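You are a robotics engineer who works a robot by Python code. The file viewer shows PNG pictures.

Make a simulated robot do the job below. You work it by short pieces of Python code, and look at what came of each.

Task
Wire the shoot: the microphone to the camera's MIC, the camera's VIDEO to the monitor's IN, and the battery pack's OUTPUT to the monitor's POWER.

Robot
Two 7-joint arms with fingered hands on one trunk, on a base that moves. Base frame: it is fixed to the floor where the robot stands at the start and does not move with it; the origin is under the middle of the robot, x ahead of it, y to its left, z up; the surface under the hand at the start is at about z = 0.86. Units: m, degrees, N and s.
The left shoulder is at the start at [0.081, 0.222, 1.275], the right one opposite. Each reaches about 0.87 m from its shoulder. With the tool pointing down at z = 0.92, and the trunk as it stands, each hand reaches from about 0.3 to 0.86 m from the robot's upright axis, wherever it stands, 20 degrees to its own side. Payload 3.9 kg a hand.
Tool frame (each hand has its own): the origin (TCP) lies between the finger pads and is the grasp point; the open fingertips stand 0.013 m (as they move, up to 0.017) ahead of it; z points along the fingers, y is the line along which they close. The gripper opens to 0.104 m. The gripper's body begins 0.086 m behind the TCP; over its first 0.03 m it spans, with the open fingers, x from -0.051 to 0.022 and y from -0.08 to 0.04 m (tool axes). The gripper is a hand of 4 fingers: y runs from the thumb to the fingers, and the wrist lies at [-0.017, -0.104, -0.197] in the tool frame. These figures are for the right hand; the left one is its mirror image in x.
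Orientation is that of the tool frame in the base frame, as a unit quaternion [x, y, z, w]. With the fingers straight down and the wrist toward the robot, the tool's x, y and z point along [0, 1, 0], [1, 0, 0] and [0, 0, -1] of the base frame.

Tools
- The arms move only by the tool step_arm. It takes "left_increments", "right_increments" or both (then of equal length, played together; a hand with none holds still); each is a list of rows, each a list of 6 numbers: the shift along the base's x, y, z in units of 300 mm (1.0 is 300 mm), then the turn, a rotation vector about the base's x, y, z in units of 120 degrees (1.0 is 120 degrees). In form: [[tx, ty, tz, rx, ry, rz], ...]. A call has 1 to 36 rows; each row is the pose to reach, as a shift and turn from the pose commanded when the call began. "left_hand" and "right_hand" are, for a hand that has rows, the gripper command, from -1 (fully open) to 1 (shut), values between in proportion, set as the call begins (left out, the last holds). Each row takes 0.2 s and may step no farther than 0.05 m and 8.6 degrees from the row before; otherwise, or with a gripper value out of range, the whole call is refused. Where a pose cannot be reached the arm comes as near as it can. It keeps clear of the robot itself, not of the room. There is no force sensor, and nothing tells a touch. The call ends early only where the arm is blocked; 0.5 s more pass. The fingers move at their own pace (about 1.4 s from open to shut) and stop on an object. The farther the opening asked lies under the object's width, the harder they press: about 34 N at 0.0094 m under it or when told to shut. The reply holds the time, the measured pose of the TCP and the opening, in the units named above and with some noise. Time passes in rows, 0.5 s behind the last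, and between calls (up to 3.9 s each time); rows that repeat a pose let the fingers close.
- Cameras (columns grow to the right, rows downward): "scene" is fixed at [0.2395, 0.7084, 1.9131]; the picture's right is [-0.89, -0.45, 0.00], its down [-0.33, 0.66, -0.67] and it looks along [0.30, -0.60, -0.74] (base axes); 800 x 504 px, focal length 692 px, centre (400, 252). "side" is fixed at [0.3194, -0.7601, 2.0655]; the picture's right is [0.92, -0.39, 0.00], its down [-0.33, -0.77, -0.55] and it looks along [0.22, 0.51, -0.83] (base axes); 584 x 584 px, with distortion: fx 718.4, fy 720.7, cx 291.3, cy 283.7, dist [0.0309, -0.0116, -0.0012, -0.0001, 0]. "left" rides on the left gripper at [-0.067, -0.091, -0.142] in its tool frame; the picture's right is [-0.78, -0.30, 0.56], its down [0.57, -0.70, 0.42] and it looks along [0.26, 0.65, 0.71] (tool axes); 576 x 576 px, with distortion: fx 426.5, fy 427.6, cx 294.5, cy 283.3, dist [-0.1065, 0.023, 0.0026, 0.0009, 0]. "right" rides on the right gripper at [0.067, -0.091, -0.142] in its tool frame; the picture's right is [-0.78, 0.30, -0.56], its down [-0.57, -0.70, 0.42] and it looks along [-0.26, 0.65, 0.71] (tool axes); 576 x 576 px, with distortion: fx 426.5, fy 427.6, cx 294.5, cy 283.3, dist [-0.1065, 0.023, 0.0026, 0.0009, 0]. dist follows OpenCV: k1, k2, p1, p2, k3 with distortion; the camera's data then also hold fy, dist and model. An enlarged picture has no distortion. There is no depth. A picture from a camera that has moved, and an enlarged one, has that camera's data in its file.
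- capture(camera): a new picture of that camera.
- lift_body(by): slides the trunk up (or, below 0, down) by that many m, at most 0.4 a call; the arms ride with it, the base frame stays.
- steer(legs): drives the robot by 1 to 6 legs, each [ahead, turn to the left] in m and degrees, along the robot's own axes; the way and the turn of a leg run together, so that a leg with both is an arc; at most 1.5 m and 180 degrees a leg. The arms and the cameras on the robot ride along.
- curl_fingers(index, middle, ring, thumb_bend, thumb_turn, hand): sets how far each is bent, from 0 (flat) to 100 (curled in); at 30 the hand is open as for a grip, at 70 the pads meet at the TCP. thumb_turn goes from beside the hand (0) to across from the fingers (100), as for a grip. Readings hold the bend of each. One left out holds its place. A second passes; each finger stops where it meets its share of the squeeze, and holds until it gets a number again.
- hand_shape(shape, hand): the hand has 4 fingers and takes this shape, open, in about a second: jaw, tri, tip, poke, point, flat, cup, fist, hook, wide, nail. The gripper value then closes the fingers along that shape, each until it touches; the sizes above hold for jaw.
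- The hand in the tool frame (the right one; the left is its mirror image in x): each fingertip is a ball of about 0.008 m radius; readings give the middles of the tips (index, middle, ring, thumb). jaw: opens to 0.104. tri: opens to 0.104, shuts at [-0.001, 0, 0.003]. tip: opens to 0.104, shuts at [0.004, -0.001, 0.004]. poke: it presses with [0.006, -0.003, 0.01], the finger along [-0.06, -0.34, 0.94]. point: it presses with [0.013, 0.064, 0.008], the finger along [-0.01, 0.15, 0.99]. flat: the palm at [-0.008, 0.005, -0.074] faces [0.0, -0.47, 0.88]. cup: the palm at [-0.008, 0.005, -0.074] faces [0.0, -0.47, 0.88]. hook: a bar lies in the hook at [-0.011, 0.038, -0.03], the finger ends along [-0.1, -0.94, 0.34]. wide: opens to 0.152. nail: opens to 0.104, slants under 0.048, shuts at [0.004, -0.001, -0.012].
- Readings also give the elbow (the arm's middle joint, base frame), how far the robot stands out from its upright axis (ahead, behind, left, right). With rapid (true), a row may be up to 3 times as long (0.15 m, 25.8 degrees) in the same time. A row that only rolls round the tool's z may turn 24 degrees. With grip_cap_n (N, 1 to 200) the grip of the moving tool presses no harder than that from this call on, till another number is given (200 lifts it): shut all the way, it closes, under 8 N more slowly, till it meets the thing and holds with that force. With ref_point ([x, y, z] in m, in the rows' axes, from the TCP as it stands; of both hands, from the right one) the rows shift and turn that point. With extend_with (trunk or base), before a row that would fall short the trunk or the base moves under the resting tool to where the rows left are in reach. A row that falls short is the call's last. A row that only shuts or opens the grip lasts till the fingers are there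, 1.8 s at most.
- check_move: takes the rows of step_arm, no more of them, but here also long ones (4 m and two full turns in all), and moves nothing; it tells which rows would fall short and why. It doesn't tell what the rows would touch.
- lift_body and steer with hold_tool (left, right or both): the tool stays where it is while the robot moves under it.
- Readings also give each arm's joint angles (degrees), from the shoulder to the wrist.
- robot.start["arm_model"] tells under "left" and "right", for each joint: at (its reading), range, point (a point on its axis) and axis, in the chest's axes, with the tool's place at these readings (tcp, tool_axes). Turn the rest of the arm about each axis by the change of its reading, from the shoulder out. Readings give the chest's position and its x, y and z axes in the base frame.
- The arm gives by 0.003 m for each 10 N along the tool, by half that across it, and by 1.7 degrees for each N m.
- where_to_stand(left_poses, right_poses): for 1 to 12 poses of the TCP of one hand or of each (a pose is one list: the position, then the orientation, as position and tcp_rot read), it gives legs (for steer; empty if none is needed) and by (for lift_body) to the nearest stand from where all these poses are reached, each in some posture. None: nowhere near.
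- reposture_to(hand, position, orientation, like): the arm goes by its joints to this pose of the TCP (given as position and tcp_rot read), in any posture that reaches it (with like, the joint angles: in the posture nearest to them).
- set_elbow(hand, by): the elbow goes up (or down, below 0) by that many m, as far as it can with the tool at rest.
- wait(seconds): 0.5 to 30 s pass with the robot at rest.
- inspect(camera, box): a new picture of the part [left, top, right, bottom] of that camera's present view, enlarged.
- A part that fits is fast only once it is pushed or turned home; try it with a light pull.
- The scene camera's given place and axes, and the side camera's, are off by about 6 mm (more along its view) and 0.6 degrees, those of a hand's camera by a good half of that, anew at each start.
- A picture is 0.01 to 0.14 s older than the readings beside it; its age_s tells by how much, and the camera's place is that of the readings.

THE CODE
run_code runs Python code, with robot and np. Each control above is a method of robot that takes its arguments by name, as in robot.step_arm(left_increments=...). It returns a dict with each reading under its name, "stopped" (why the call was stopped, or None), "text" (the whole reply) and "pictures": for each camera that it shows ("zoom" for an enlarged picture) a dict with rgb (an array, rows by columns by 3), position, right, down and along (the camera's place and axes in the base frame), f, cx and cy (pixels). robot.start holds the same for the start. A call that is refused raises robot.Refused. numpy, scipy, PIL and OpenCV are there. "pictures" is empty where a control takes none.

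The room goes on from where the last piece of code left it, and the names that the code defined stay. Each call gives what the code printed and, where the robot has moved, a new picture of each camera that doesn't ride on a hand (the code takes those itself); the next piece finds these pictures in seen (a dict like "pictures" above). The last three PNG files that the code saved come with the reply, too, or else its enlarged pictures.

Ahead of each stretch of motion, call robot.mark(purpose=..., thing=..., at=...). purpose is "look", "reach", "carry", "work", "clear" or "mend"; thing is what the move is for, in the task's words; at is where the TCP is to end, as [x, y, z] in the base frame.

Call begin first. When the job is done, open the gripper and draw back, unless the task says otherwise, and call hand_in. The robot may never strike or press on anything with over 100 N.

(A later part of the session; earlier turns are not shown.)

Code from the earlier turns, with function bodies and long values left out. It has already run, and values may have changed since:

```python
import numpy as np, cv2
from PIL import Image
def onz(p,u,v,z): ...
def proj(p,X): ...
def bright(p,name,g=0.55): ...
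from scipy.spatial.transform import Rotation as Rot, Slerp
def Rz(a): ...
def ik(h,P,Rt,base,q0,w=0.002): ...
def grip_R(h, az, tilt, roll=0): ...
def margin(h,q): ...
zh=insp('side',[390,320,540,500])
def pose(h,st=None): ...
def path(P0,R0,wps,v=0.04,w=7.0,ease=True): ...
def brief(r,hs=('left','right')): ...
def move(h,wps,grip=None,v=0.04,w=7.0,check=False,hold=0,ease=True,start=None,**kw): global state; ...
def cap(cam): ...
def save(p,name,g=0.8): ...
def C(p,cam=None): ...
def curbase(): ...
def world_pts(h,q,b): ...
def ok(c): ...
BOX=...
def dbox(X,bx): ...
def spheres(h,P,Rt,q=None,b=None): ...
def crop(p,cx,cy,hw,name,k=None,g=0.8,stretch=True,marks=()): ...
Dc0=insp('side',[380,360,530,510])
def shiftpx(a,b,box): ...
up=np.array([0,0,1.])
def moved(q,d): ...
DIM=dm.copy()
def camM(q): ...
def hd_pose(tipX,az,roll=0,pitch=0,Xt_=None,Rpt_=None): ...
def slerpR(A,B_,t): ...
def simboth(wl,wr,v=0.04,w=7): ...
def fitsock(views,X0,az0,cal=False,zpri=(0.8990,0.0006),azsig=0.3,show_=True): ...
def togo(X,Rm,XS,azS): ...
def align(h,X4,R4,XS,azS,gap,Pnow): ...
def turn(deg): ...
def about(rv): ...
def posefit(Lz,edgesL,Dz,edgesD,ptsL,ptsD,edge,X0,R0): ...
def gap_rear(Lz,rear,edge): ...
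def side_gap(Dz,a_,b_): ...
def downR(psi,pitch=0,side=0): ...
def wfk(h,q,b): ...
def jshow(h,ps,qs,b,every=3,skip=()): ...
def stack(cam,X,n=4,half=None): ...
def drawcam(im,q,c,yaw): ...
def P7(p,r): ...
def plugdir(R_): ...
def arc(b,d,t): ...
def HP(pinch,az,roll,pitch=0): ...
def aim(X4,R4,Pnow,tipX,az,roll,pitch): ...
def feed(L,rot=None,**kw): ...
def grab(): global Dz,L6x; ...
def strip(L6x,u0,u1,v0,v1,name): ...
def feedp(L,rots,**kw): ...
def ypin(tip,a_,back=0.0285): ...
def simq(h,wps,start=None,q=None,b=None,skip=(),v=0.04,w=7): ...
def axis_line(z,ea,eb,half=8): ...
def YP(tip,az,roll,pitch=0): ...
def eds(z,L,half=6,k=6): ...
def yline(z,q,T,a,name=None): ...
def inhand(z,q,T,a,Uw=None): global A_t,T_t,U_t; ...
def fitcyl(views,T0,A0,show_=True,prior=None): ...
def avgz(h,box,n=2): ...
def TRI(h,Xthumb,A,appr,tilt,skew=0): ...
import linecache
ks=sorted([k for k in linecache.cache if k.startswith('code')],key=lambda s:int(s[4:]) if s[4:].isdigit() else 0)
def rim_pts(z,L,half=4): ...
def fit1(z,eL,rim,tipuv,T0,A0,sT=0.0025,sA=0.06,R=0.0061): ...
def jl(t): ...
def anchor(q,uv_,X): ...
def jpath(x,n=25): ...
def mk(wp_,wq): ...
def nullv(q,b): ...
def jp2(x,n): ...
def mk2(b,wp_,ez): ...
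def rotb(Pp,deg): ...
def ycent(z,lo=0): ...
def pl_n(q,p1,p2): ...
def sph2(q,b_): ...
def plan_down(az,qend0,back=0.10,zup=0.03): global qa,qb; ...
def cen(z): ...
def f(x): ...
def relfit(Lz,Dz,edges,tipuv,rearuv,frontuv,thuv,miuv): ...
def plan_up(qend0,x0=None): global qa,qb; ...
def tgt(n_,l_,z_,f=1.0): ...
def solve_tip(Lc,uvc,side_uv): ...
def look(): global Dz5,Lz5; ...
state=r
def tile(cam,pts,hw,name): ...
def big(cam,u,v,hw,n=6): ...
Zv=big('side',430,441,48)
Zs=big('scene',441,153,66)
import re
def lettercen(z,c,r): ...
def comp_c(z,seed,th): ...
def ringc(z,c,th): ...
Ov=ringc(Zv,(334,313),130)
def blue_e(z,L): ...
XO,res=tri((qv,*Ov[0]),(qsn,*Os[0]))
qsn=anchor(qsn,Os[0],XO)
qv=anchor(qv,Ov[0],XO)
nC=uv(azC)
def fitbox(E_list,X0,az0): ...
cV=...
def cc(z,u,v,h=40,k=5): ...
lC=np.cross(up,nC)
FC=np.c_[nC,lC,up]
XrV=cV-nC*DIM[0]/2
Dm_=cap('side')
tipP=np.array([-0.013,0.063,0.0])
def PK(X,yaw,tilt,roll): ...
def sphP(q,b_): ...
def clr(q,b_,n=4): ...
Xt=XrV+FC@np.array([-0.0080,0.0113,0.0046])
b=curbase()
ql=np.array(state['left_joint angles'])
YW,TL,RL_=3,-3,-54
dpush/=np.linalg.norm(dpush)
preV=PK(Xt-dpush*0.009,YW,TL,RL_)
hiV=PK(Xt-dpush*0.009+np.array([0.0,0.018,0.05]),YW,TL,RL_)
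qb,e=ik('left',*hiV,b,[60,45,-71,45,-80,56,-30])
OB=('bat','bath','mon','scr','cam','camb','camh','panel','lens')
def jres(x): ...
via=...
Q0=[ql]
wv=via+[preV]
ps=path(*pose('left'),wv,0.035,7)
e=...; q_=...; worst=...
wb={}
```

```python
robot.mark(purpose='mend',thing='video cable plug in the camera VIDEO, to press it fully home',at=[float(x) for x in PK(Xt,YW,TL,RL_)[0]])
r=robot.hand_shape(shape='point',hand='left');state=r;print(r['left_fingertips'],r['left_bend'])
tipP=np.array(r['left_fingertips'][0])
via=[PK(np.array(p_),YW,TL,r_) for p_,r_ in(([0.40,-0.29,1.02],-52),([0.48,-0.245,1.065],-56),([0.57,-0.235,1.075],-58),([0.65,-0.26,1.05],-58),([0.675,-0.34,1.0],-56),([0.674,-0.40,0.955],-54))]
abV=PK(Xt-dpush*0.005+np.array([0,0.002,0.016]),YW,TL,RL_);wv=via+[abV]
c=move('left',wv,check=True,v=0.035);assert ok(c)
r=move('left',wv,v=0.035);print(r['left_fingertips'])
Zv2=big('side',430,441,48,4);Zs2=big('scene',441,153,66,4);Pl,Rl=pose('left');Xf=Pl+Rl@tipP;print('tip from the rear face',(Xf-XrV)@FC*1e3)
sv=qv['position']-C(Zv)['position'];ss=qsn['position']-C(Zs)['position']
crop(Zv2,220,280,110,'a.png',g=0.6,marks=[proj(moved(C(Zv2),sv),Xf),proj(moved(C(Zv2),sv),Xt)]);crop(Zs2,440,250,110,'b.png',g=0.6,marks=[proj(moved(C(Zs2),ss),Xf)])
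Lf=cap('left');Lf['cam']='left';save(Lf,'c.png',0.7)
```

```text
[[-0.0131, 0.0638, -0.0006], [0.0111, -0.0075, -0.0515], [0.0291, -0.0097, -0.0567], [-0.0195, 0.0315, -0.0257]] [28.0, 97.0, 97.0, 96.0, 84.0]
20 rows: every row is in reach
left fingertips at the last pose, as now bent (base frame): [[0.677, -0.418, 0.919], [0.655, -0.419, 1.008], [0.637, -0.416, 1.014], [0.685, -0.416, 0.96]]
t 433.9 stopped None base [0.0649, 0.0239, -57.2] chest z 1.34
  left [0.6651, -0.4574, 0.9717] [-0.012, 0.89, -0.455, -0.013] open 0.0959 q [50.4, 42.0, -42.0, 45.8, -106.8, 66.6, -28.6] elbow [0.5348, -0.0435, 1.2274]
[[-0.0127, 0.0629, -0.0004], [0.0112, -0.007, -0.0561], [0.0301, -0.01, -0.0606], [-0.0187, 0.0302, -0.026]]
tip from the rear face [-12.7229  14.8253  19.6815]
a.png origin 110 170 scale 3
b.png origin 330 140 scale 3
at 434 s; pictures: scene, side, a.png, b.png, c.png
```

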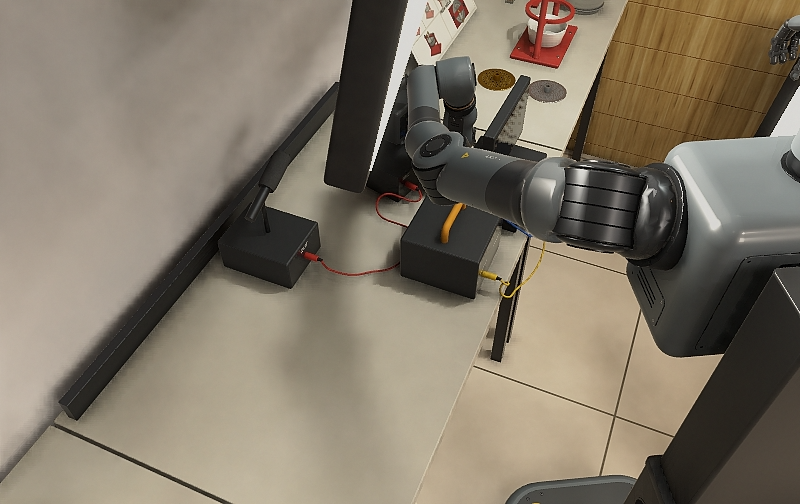

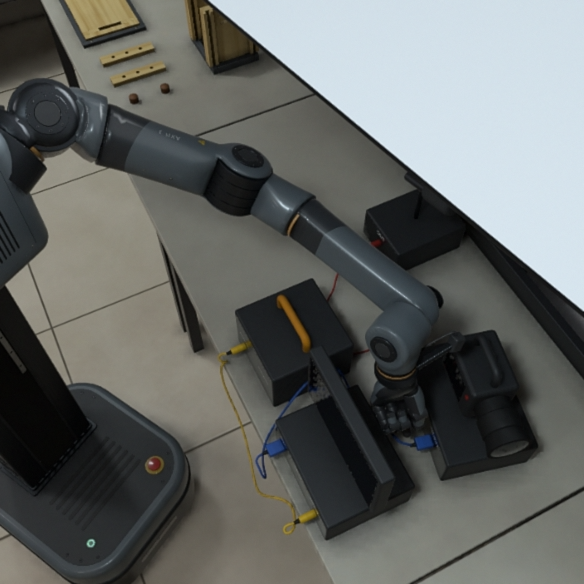

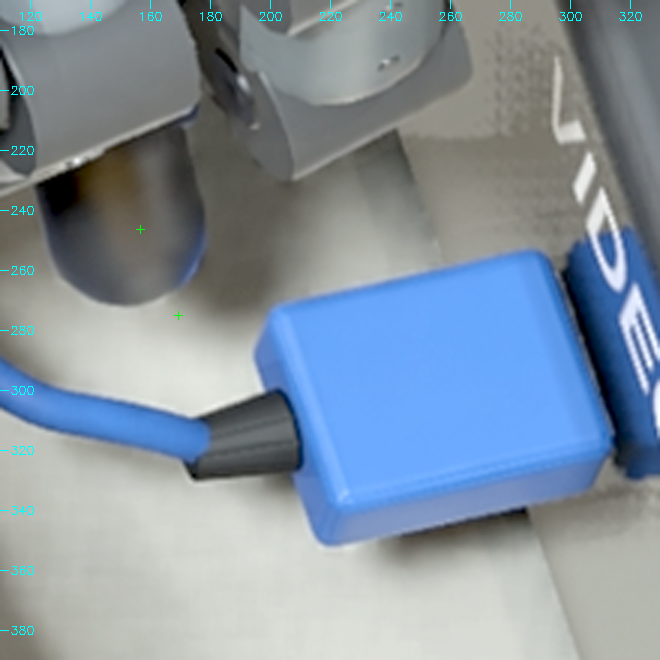

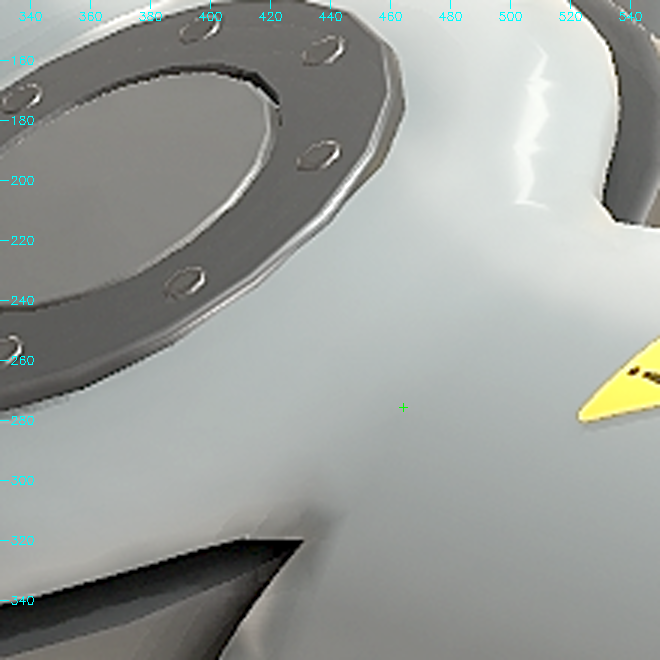

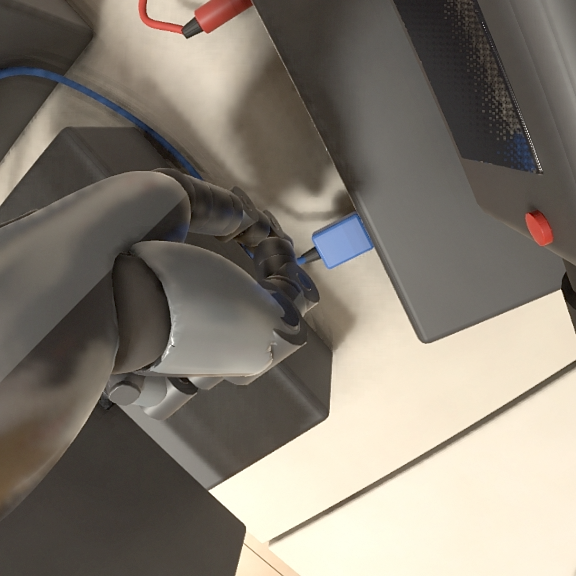

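```python
FI=FC.copy()
r=feed([[0.5,-1.2,-6],[1.5,-2.4,-12.5],[3.5,-3.2,-15],[6.5,-3.9,-15.4],[9.5,-4.6,-15.7]])
def lookV():
    global Zv3
    Zv3=big('side',430,441,48,5);Pl,Rl=pose('left');Xf=Pl+Rl@np.array(state['left_fingertips'][0]);print('tip from the rear face',((Xf-XrV)@FC*1e3).round(1),state['left_fingertips'][0])
    crop(Zv3,245,285,110,'a.png',g=0.6);crop(Zv3,285,292,70,'b.png',g=0.6)
    print('plug shift px',np.round(shiftpx(Zv,Zv3,(206,320,270,368))[0],2),'camera shift px',np.round(shiftpx(Zv,Zv3,(316,280,380,344))[0],2),np.round(ringc(Zv3,(334,313),130)[0]-Ov[0],2))
    e_=blue_e(Zv3,[((210,335),(213,344)),((296,266),(311,306))]);e0=blue_e(Zv,[((210,335),(213,344)),((296,266),(311,306))]);print('rear, front edge moved px',(e_-e0)[:5].mean(0).round(2),(e_-e0)[5:].mean(0).round(2))
lookV()
```

```text
t 435.4 stopped None base [0.0649, 0.0239, -57.2] chest z 1.34
  left [0.672, -0.4617, 0.9567] [-0.014, 0.891, -0.454, -0.013] open 0.0002 q [51.9, 38.9, -42.0, 38.7, -106.5, 64.9, -32.5] elbow [0.5263, -0.0558, 1.2278]
  tips [-0.0129, 0.0638, -0.0018] [-0.0187, 0.0302, -0.026]
tip from the rear face [-5.8 12.9  5.5] [-0.0129, 0.0638, -0.0018]
a.png origin 135 175 scale 3
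b.png origin 215 222 scale 5
plug shift px [-0.33 -0.95] camera shift px [-0.06 -0.55] [0.06 0.33]
rear, front edge moved px [-0.01  0.  ] [ 0.09 -0.03]
at 435 s; pictures: scene, side, a.png, b.png
```

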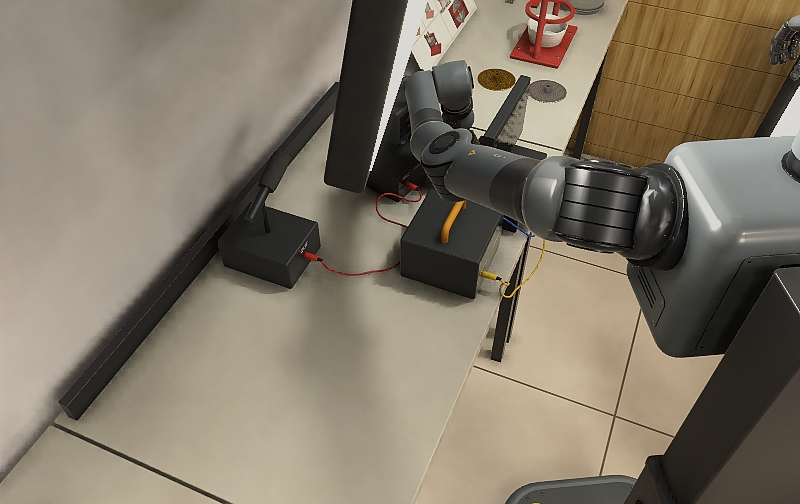

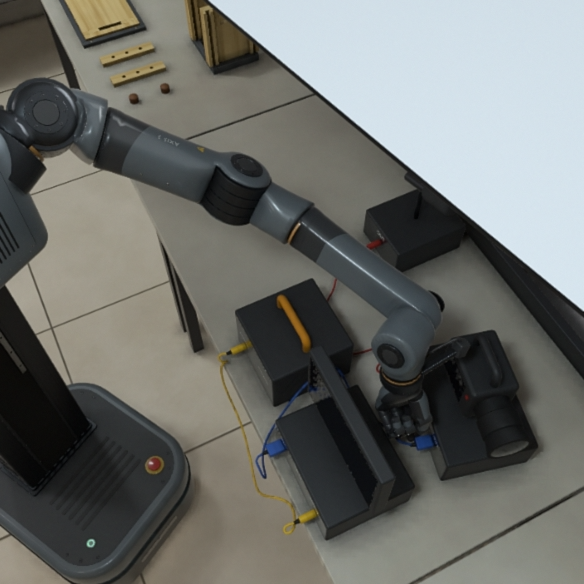

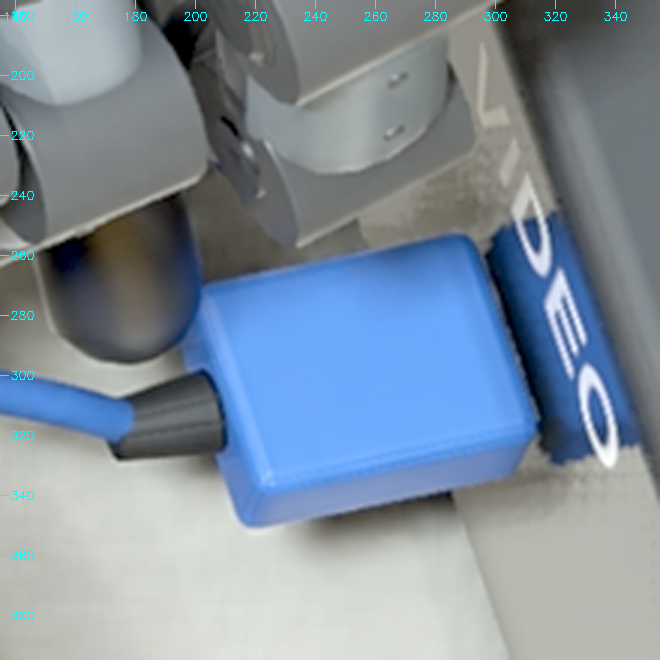

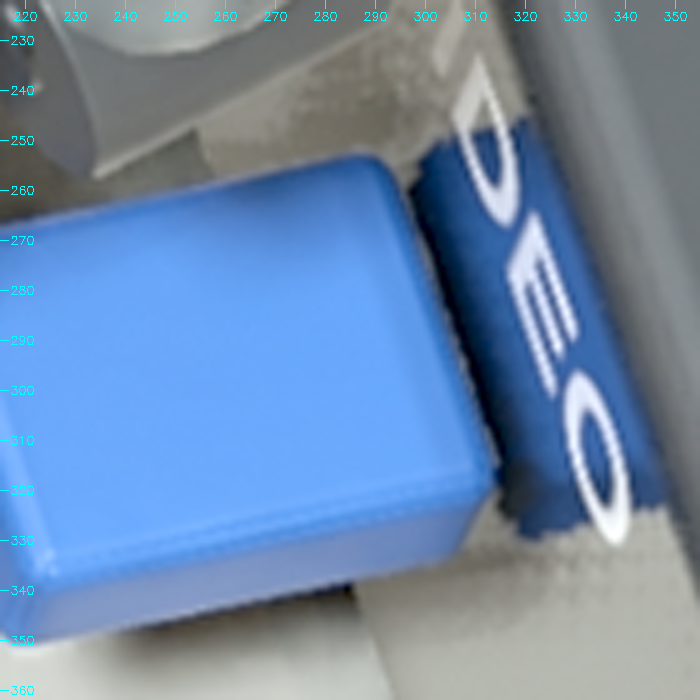

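```python
r=feed([[1.5,-1.0,-0.5],[3,-1.8,-0.9],[5,-2.6,-1.3]]);lookV()
```

```text
t 436.4 stopped None base [0.0648, 0.024, -57.2] chest z 1.3395
  left [0.6748, -0.4641, 0.9554] [-0.019, 0.893, -0.45, -0.017] open 0.0002 q [53.1, 37.6, -41.9, 35.3, -106.1, 65.3, -33.7] elbow [0.5238, -0.0658, 1.2291]
  tips [-0.013, 0.0659, -0.0008] [-0.0187, 0.0302, -0.026]
tip from the rear face [-3.6 11.9  2.1] [-0.013, 0.0659, -0.0008]
a.png origin 135 175 scale 3
b.png origin 215 222 scale 5
plug shift px [-2.63 -3.52] camera shift px [-0.08 -0.51] [0.11 0.29]
rear, front edge moved px [-0.81  0.27] [-0.1   0.04]
at 436 s; pictures: scene, side, a.png, b.png
```

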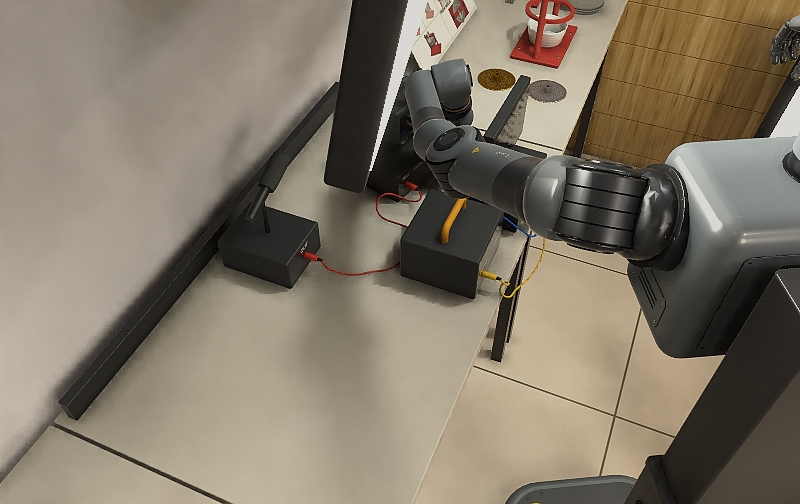

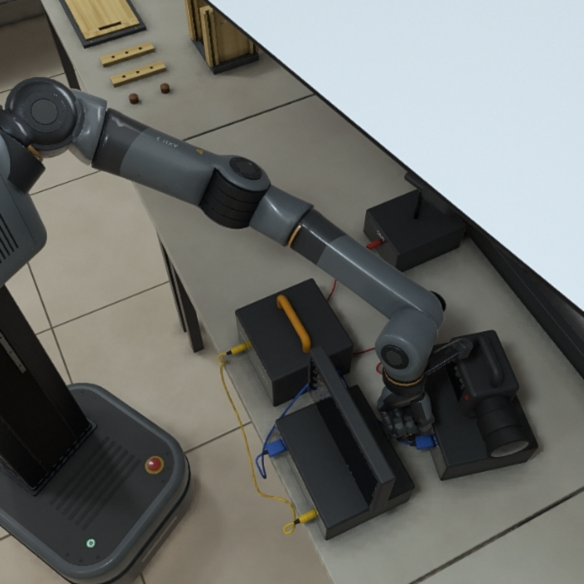

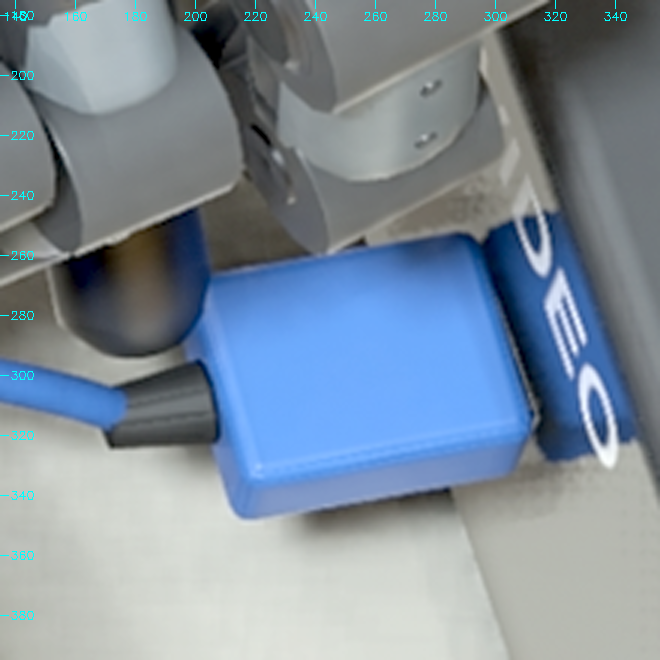

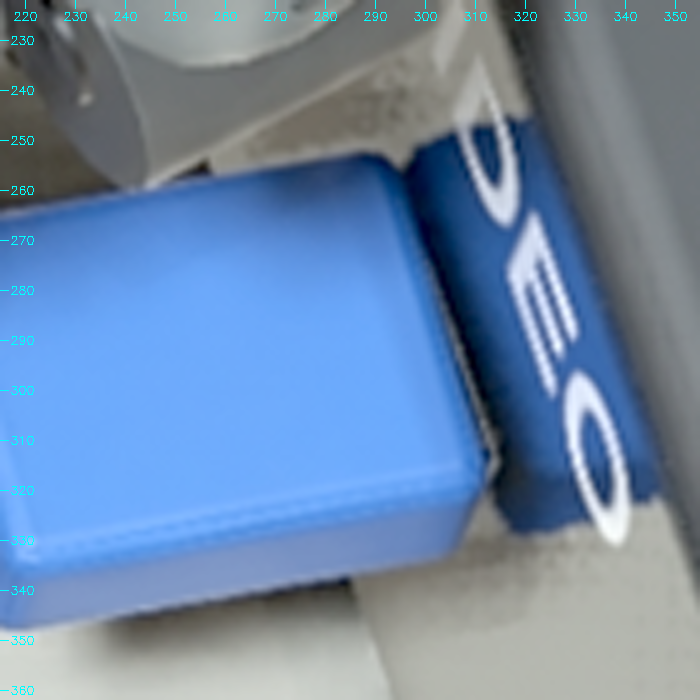

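```python
r=feed([[0.3,-1.5,-0.5],[0.6,-3,-0.9],[1.0,-4.2,-1.2]]);lookV()
```

```text
t 437.3 stopped None base [0.0649, 0.024, -57.2] chest z 1.3399
  left [0.675, -0.4661, 0.9541] [-0.022, 0.894, -0.447, -0.017] open 0.0959 q [54.3, 36.2, -42.0, 32.5, -106.1, 65.4, -34.5] elbow [0.5182, -0.0741, 1.2336]
  tips [-0.0128, 0.0637, -0.0006] [-0.0187, 0.0302, -0.026]
tip from the rear face [-3.2  8.8  2.7] [-0.0128, 0.0637, -0.0006]
a.png origin 135 175 scale 3
b.png origin 215 222 scale 5
plug shift px [2.34 0.22] camera shift px [-0.02  0.3 ] [0.14 0.25]
rear, front edge moved px [ 2.56 -0.85] [ 2.26 -0.85]
at 437 s; pictures: scene, side, a.png, b.png
```

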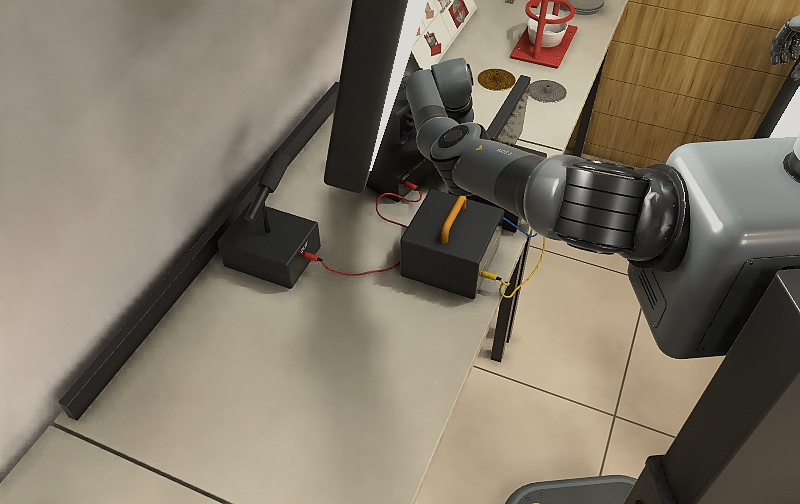

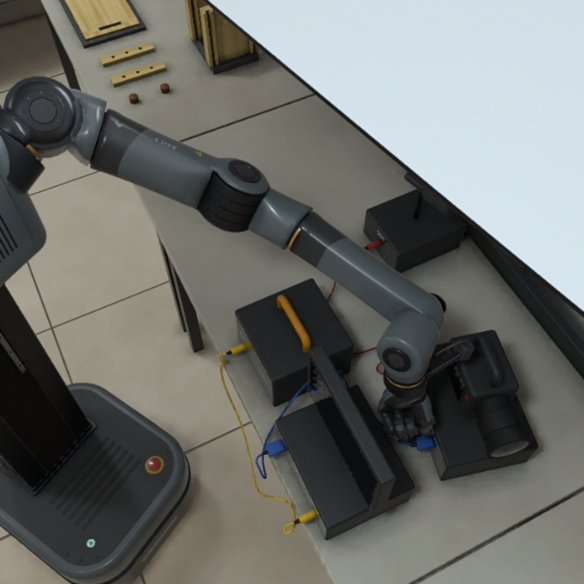

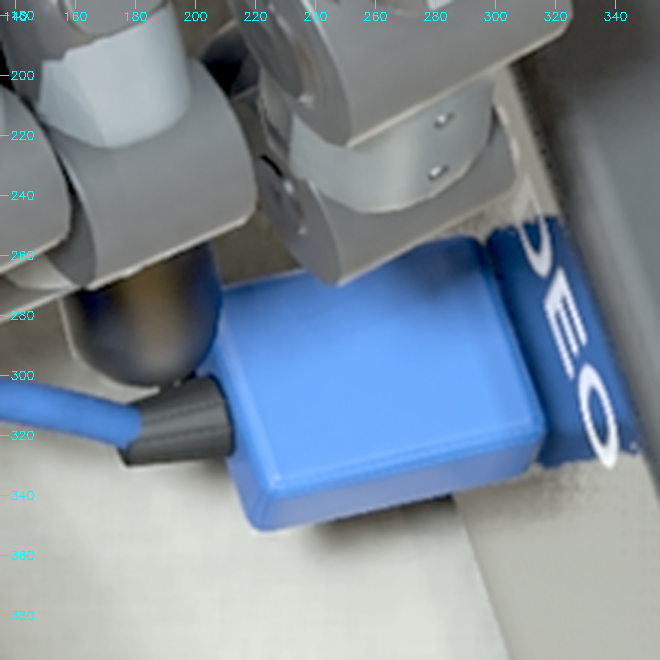

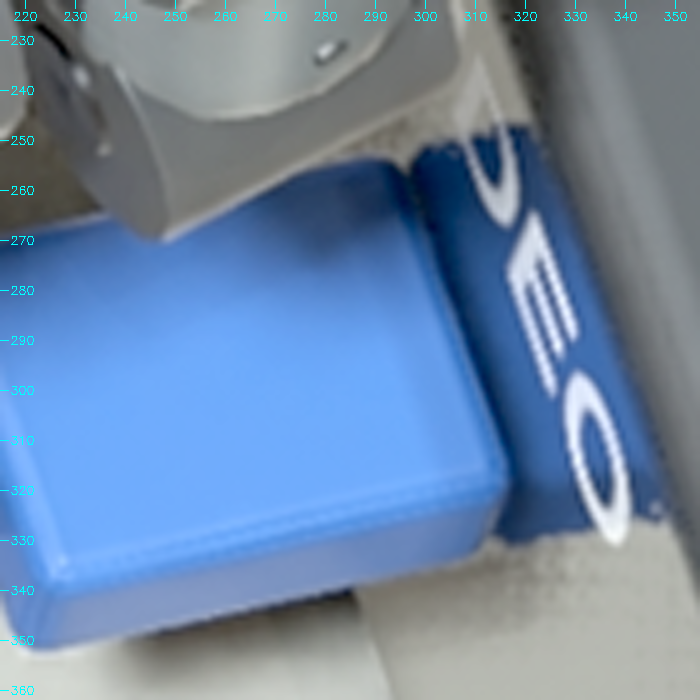

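```python
robot.mark(purpose='clear',thing='video cable plug in the camera VIDEO',at=[float(x) for x in via[0][0]])
r=feed([[-3,2,0.8],[-7,4.5,2],[-11.5,7,5],[-13,10,16],[-13,16,32]]);lookV()
```

```text
t 438.8 stopped None base [0.0649, 0.0239, -57.2] chest z 1.3398
  left [0.6693, -0.452, 0.9851] [-0.011, 0.89, -0.455, -0.012] open 0.0959 q [50.5, 44.2, -42.3, 48.4, -106.1, 67.8, -27.4] elbow [0.5422, -0.0365, 1.2327]
  tips [-0.0126, 0.0618, 0.0009] [-0.0187, 0.0302, -0.026]
tip from the rear face [-9.4 18.5 33.9] [-0.0126, 0.0618, 0.0009]
a.png origin 135 175 scale 3
b.png origin 215 222 scale 5
plug shift px [ 1.82 -0.91] camera shift px [0.04 0.17] [0.13 0.15]
rear, front edge moved px [ 2.55 -0.85] [ 2.43 -0.91]
at 439 s; pictures: scene, side, a.png, b.png
```

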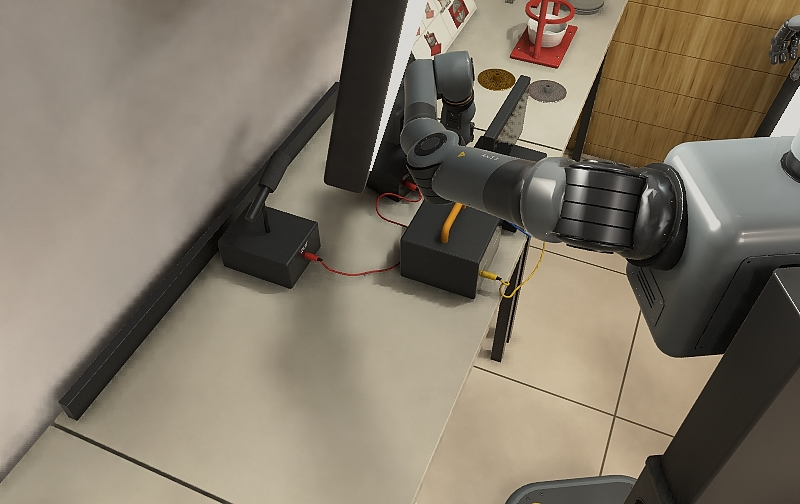

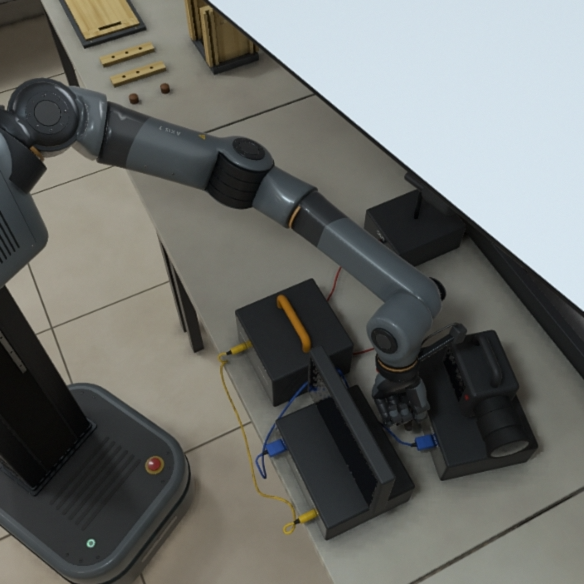

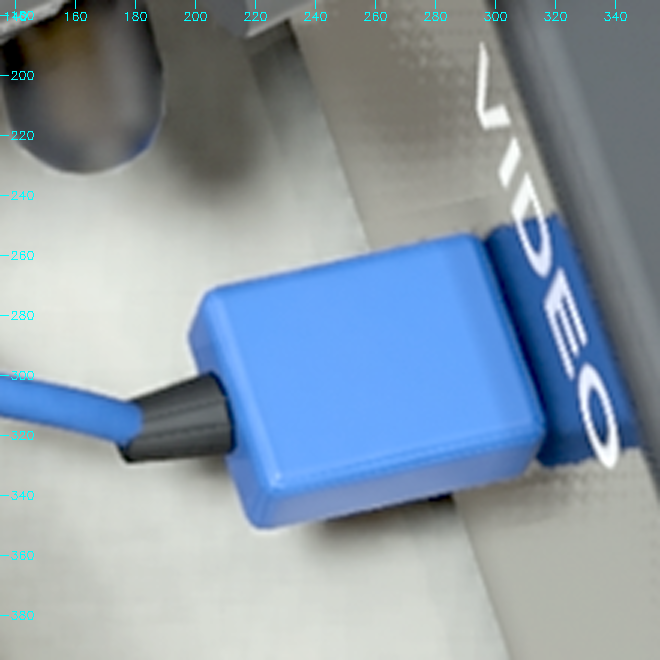

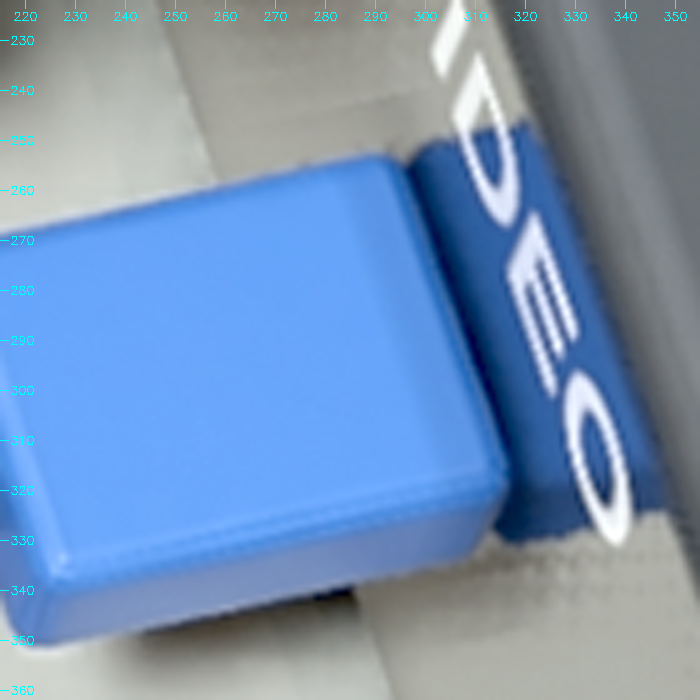

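```python
wb_=via[4::-1]+[PK(np.array([0.33,-0.33,1.0]),YW,TL,-50)]
b=curbase();q_=np.array(state['left_joint angles']);worst=[]
for p,r_ in path(*pose('left'),wb_,0.035,7): q_,e=ik('left',p,r_,b,q_);worst+=clr(q_,b,1)
print(sorted(worst)[:4],np.round(q_));assert sorted(worst)[0][0]>0.02
c=move('left',wb_,check=True,v=0.035);assert ok(c)
robot.mark(purpose='clear',thing='video cable plug in the camera VIDEO',at=[float(x) for x in wb_[-1][0]])
r=move('left',wb_,v=0.035)
r=robot.hand_shape(shape='jaw',hand='left');state=r;brief(r)
tile('side',[(378,243),(406,374),(430,441)],48,'a.png');tile('side',[(280,447),(241,347),(311,515)],48,'b.png')
S_0=robot.start['pictures']['scene']['rgb'];S_1=cap('scene')['rgb'];Image.fromarray(np.hstack([S_0[:380,150:650],S_1[:380,150:650]])).resize((1500,570),Image.LANCZOS).save('c.png')
```

```text
[(0.033, 'tip', 'cam'), (0.034, 'ringdip', 'scr'), (0.034, 'ringdip', 'scr'), (0.038, 'ringpip', 'scr')] [  48.   41.  -52.  111. -122.   89.   36.]
18 rows: every row is in reach
left fingertips at the last pose, as now bent (base frame): [[0.329, -0.331, 1.001], [0.309, -0.333, 1.09], [0.29, -0.332, 1.097], [0.336, -0.332, 1.042]]
t 442.9 stopped None base [0.0649, 0.0239, -57.2] chest z 1.3398
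  left [0.3212, -0.3721, 1.0487] [-0.015, 0.906, -0.423, -0.011] open 0.0959 q [46.3, 42.0, -50.5, 111.5, -122.3, 89.3, 35.0] elbow [0.53, -0.0267, 1.2069]
t 443.8 stopped None base [0.0649, 0.0239, -57.2] chest z 1.3398
  left [0.3215, -0.372, 1.0487] [-0.015, 0.906, -0.424, -0.012] open 0.0957 q [46.3, 42.1, -50.4, 111.6, -122.2, 89.2, 35.0] elbow [0.5322, -0.028, 1.2109]
  right [0.088, -0.7271, 1.1491] [0.943, 0.334, 0.0, -0.006] open 0.0381 q [57.8, 86.2, -60.8, 100.2, 78.0, -49.2, 27.9] elbow [-0.2397, -0.4108, 1.373]
at 444 s; pictures: scene, side, a.png, b.png, c.png
```

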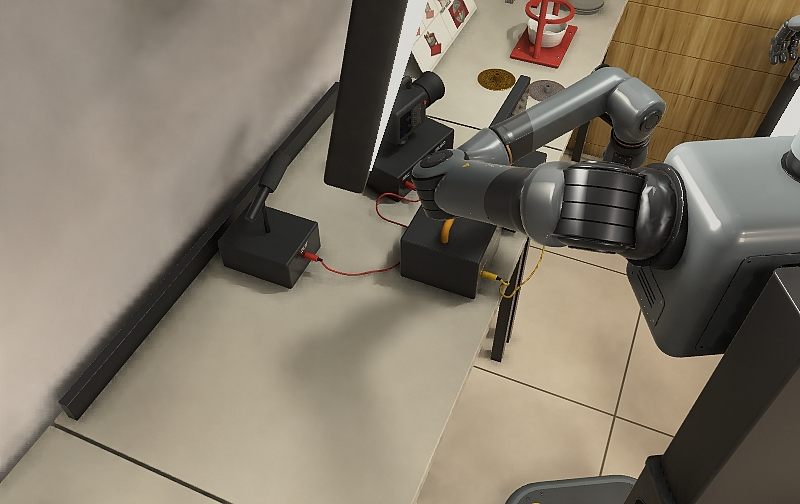

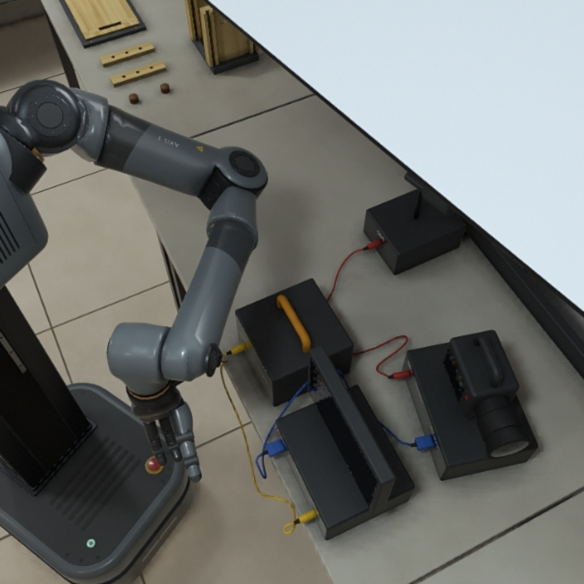

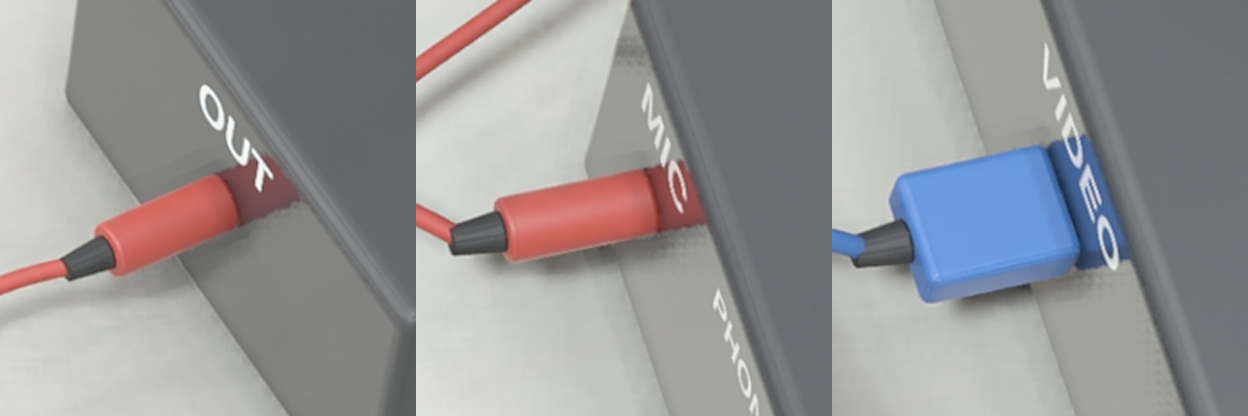

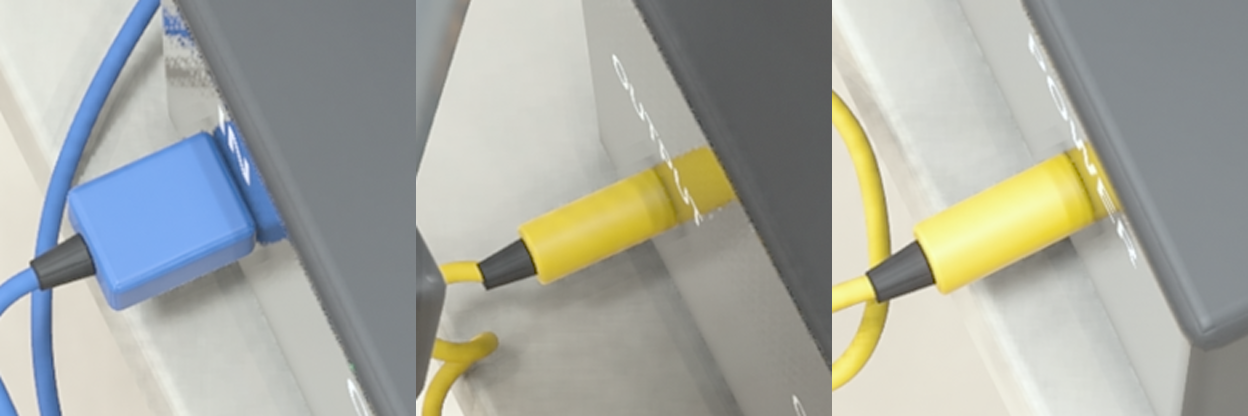

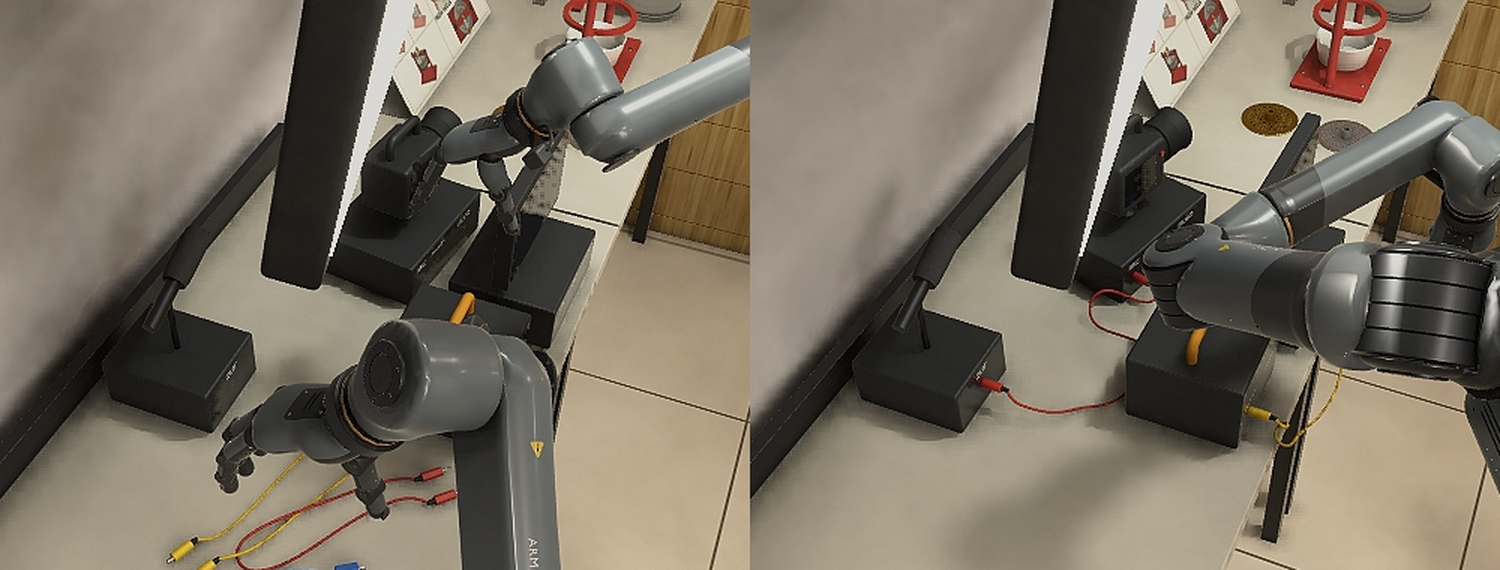

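```python
D_0=dict(robot.start['pictures']['side']);D_0['cam']='side';D_1=cap('side');D_1['cam']='side'
def up_(im): return cv2.resize((255*(im[170:560,200:570]/255)**0.55).astype(np.uint8),None,fx=2,fy=2,interpolation=cv2.INTER_CUBIC)
Image.fromarray(np.hstack([up_(D_0['rgb']),up_(D_1['rgb'])])).save('a.png')
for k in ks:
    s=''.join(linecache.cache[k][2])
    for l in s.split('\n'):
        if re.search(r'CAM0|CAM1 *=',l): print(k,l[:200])
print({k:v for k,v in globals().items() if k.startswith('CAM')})
```

```text
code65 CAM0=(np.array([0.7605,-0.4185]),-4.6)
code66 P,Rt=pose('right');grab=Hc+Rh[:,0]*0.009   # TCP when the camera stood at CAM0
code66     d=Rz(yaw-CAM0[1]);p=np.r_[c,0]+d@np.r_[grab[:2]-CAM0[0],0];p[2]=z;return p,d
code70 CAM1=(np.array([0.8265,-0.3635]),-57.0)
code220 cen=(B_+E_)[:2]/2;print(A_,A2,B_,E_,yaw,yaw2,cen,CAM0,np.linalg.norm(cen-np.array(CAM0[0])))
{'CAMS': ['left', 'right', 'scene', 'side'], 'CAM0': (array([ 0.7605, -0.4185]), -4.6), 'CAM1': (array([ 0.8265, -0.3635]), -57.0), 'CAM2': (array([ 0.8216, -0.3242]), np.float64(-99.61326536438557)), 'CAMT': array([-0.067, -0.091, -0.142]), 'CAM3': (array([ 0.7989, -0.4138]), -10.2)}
at 444 s; pictures: a.png
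```

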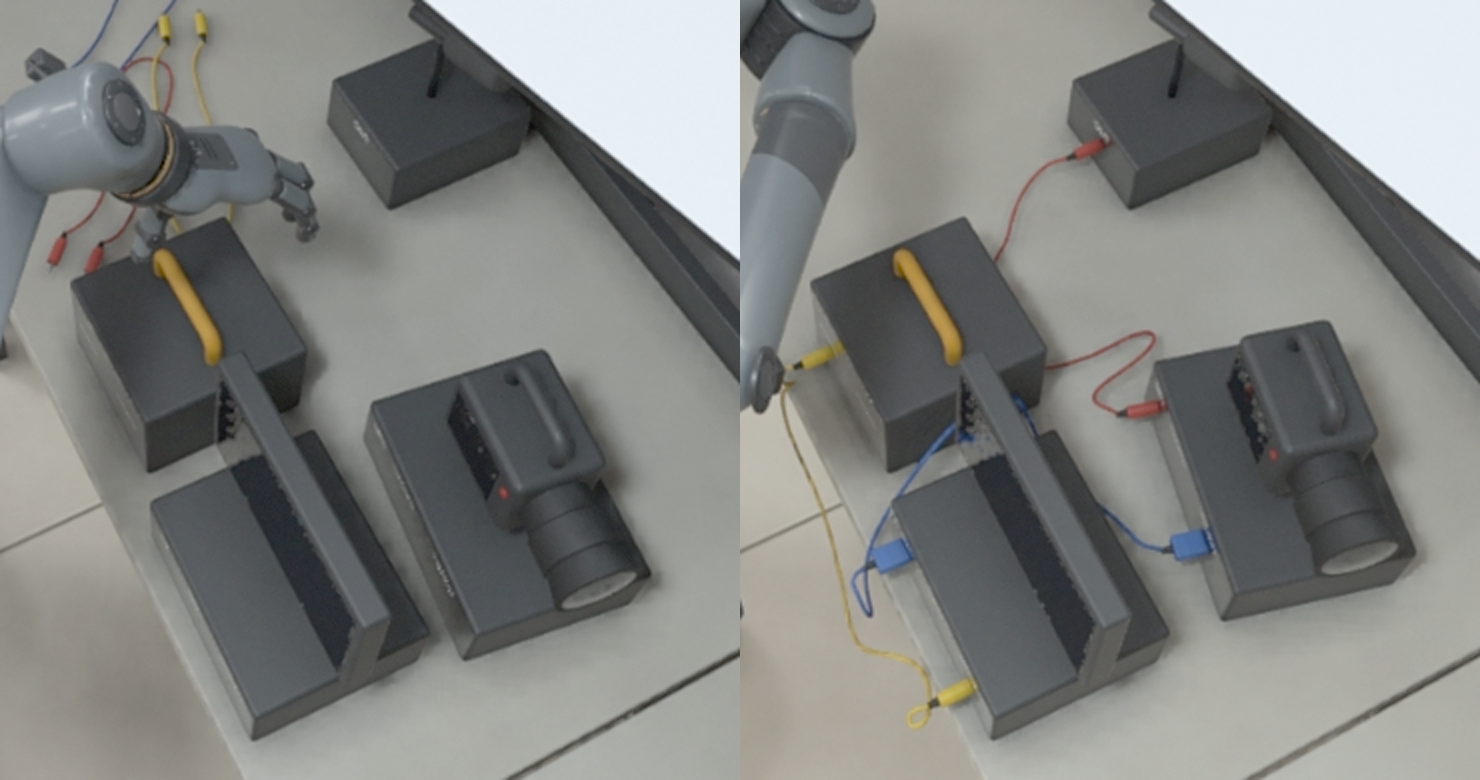

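```python
def W(p,x,y,z=0.931,off=0): return onz(C(p),200+(x-off)/2,170+y/2,z)
c0=(W(D_0,372,404)+W(D_0,650,572))/2;c1=(W(D_1,1156,362,off=740)+W(D_1,1416,549,off=740))/2
print(c0,c1,'shift cm %.1f'%(100*np.linalg.norm(c1-c0)))
```

```text
[ 0.7612 -0.4197  0.931 ] [ 0.804  -0.4048  0.931 ] shift cm 4.5
at 444 s; pictures: none, as the robot has not moved
```

```python
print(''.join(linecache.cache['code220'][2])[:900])
Zc=big('side',470,405,85,4);bright(Zc,'a.png',0.55)
crop(D_0,455,420,85,'b.png',g=0.6,stretch=False)
for nm in('z4','z5','z6','z7','z8','z9','za','zd','ze','zf','zh','zi','zj','zk','zl','zm','Dc0'):
    z=globals()[nm];print(nm,np.round(z['position'],2),z['f'],np.round(proj(z,[0.76,-0.42,0.93])))
```

```text
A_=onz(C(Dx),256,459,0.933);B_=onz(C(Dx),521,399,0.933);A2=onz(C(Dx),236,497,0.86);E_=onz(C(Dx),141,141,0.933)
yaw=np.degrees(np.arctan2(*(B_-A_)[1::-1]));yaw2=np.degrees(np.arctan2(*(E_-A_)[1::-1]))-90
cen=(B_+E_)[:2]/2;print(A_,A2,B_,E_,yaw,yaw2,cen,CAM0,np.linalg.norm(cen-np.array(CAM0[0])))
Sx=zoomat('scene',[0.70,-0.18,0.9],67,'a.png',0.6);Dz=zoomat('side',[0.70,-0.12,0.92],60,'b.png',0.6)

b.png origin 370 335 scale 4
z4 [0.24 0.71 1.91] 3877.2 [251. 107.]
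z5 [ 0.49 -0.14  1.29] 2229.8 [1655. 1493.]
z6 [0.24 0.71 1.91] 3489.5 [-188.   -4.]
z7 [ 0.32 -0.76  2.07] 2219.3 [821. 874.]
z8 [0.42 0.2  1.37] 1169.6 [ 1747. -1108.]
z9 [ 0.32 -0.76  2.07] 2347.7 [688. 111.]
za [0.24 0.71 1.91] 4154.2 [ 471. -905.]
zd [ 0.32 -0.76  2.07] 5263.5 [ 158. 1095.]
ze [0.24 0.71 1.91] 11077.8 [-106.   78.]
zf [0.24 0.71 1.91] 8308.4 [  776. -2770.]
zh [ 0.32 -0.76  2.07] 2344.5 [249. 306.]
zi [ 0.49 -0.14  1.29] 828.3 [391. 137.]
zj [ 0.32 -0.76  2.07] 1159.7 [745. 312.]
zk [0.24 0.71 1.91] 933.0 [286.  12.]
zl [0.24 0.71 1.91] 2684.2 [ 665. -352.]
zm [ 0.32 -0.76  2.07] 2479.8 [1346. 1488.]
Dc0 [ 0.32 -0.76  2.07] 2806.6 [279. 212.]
at 444 s; pictures: a.png, b.png
```

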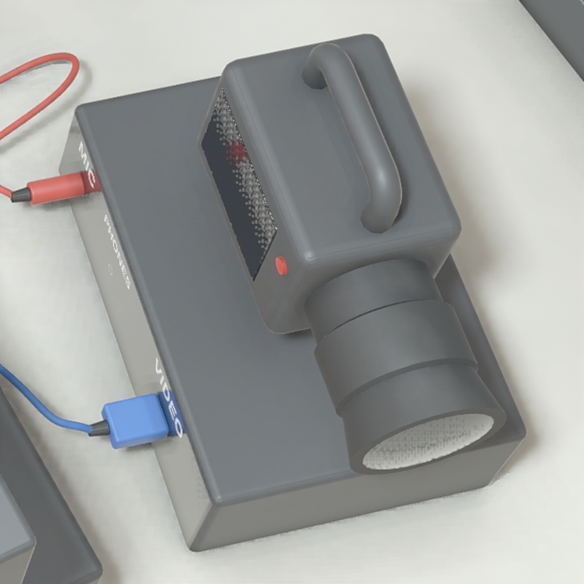

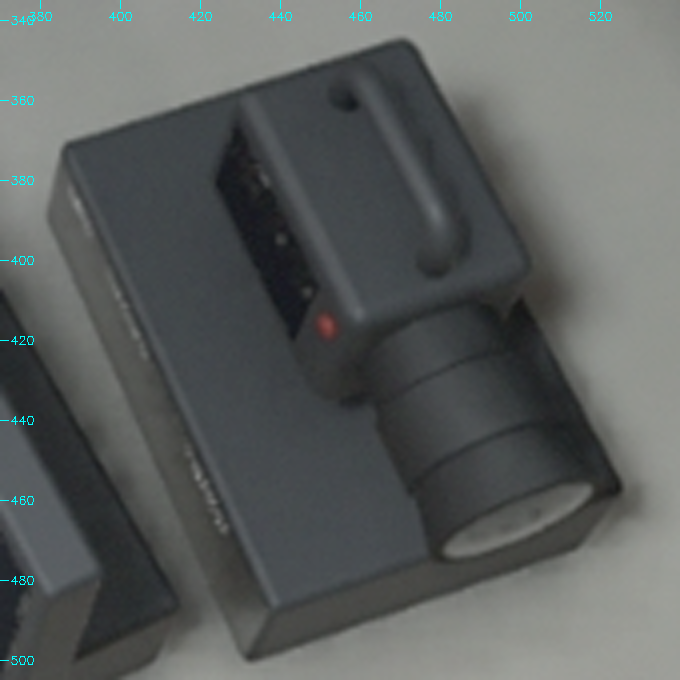

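```python
A0=np.array([onz(C(D_0),u,v,z_) for u,v,z_ in((385.7,371.3,.931),(438.3,487.3,.931),(525.5,457,.931),(432,500,.861))])[:,:2]
A1=np.array([onz(C(Zc),u,v,z_) for u,v,z_ in((77,106,.931),(216,503,.931),(526,433,.931),(193,551,.861))])[:,:2]
m0,m1=A0.mean(0),A1.mean(0);H=(A0-m0).T@(A1-m1);ang=np.arctan2(H[0,1]-H[1,0],H[0,0]+H[1,1]);R2=Rz(np.degrees(ang))[:2,:2]
c0=(A0[0]+A0[2])/2;c1=R2@(c0-m0)+m1;print('turn %.1f'%np.degrees(ang),'centre',c0,c1,'shift cm %.2f'%(100*np.linalg.norm(c1-c0)),'residual mm',(np.linalg.norm((A0-m0)@R2.T+m1-A1,axis=1)*1e3).round(1))
print('corner shifts cm',(np.linalg.norm(A1-A0,axis=1)*100).round(1))
for nm,z in(('zh',zh),('Dc0',Dc0)): bright(z,'a.png' if nm=='zh' else 'b.png',0.55)
```

```text
turn -6.1 centre [ 0.7611 -0.4199] [ 0.8025 -0.4061] shift cm 4.36 residual mm [0.5 0.1 0.4 0.8]
corner shifts cm [5.8 3.9 3.  3.8]
at 444 s; pictures: a.png, b.png
```

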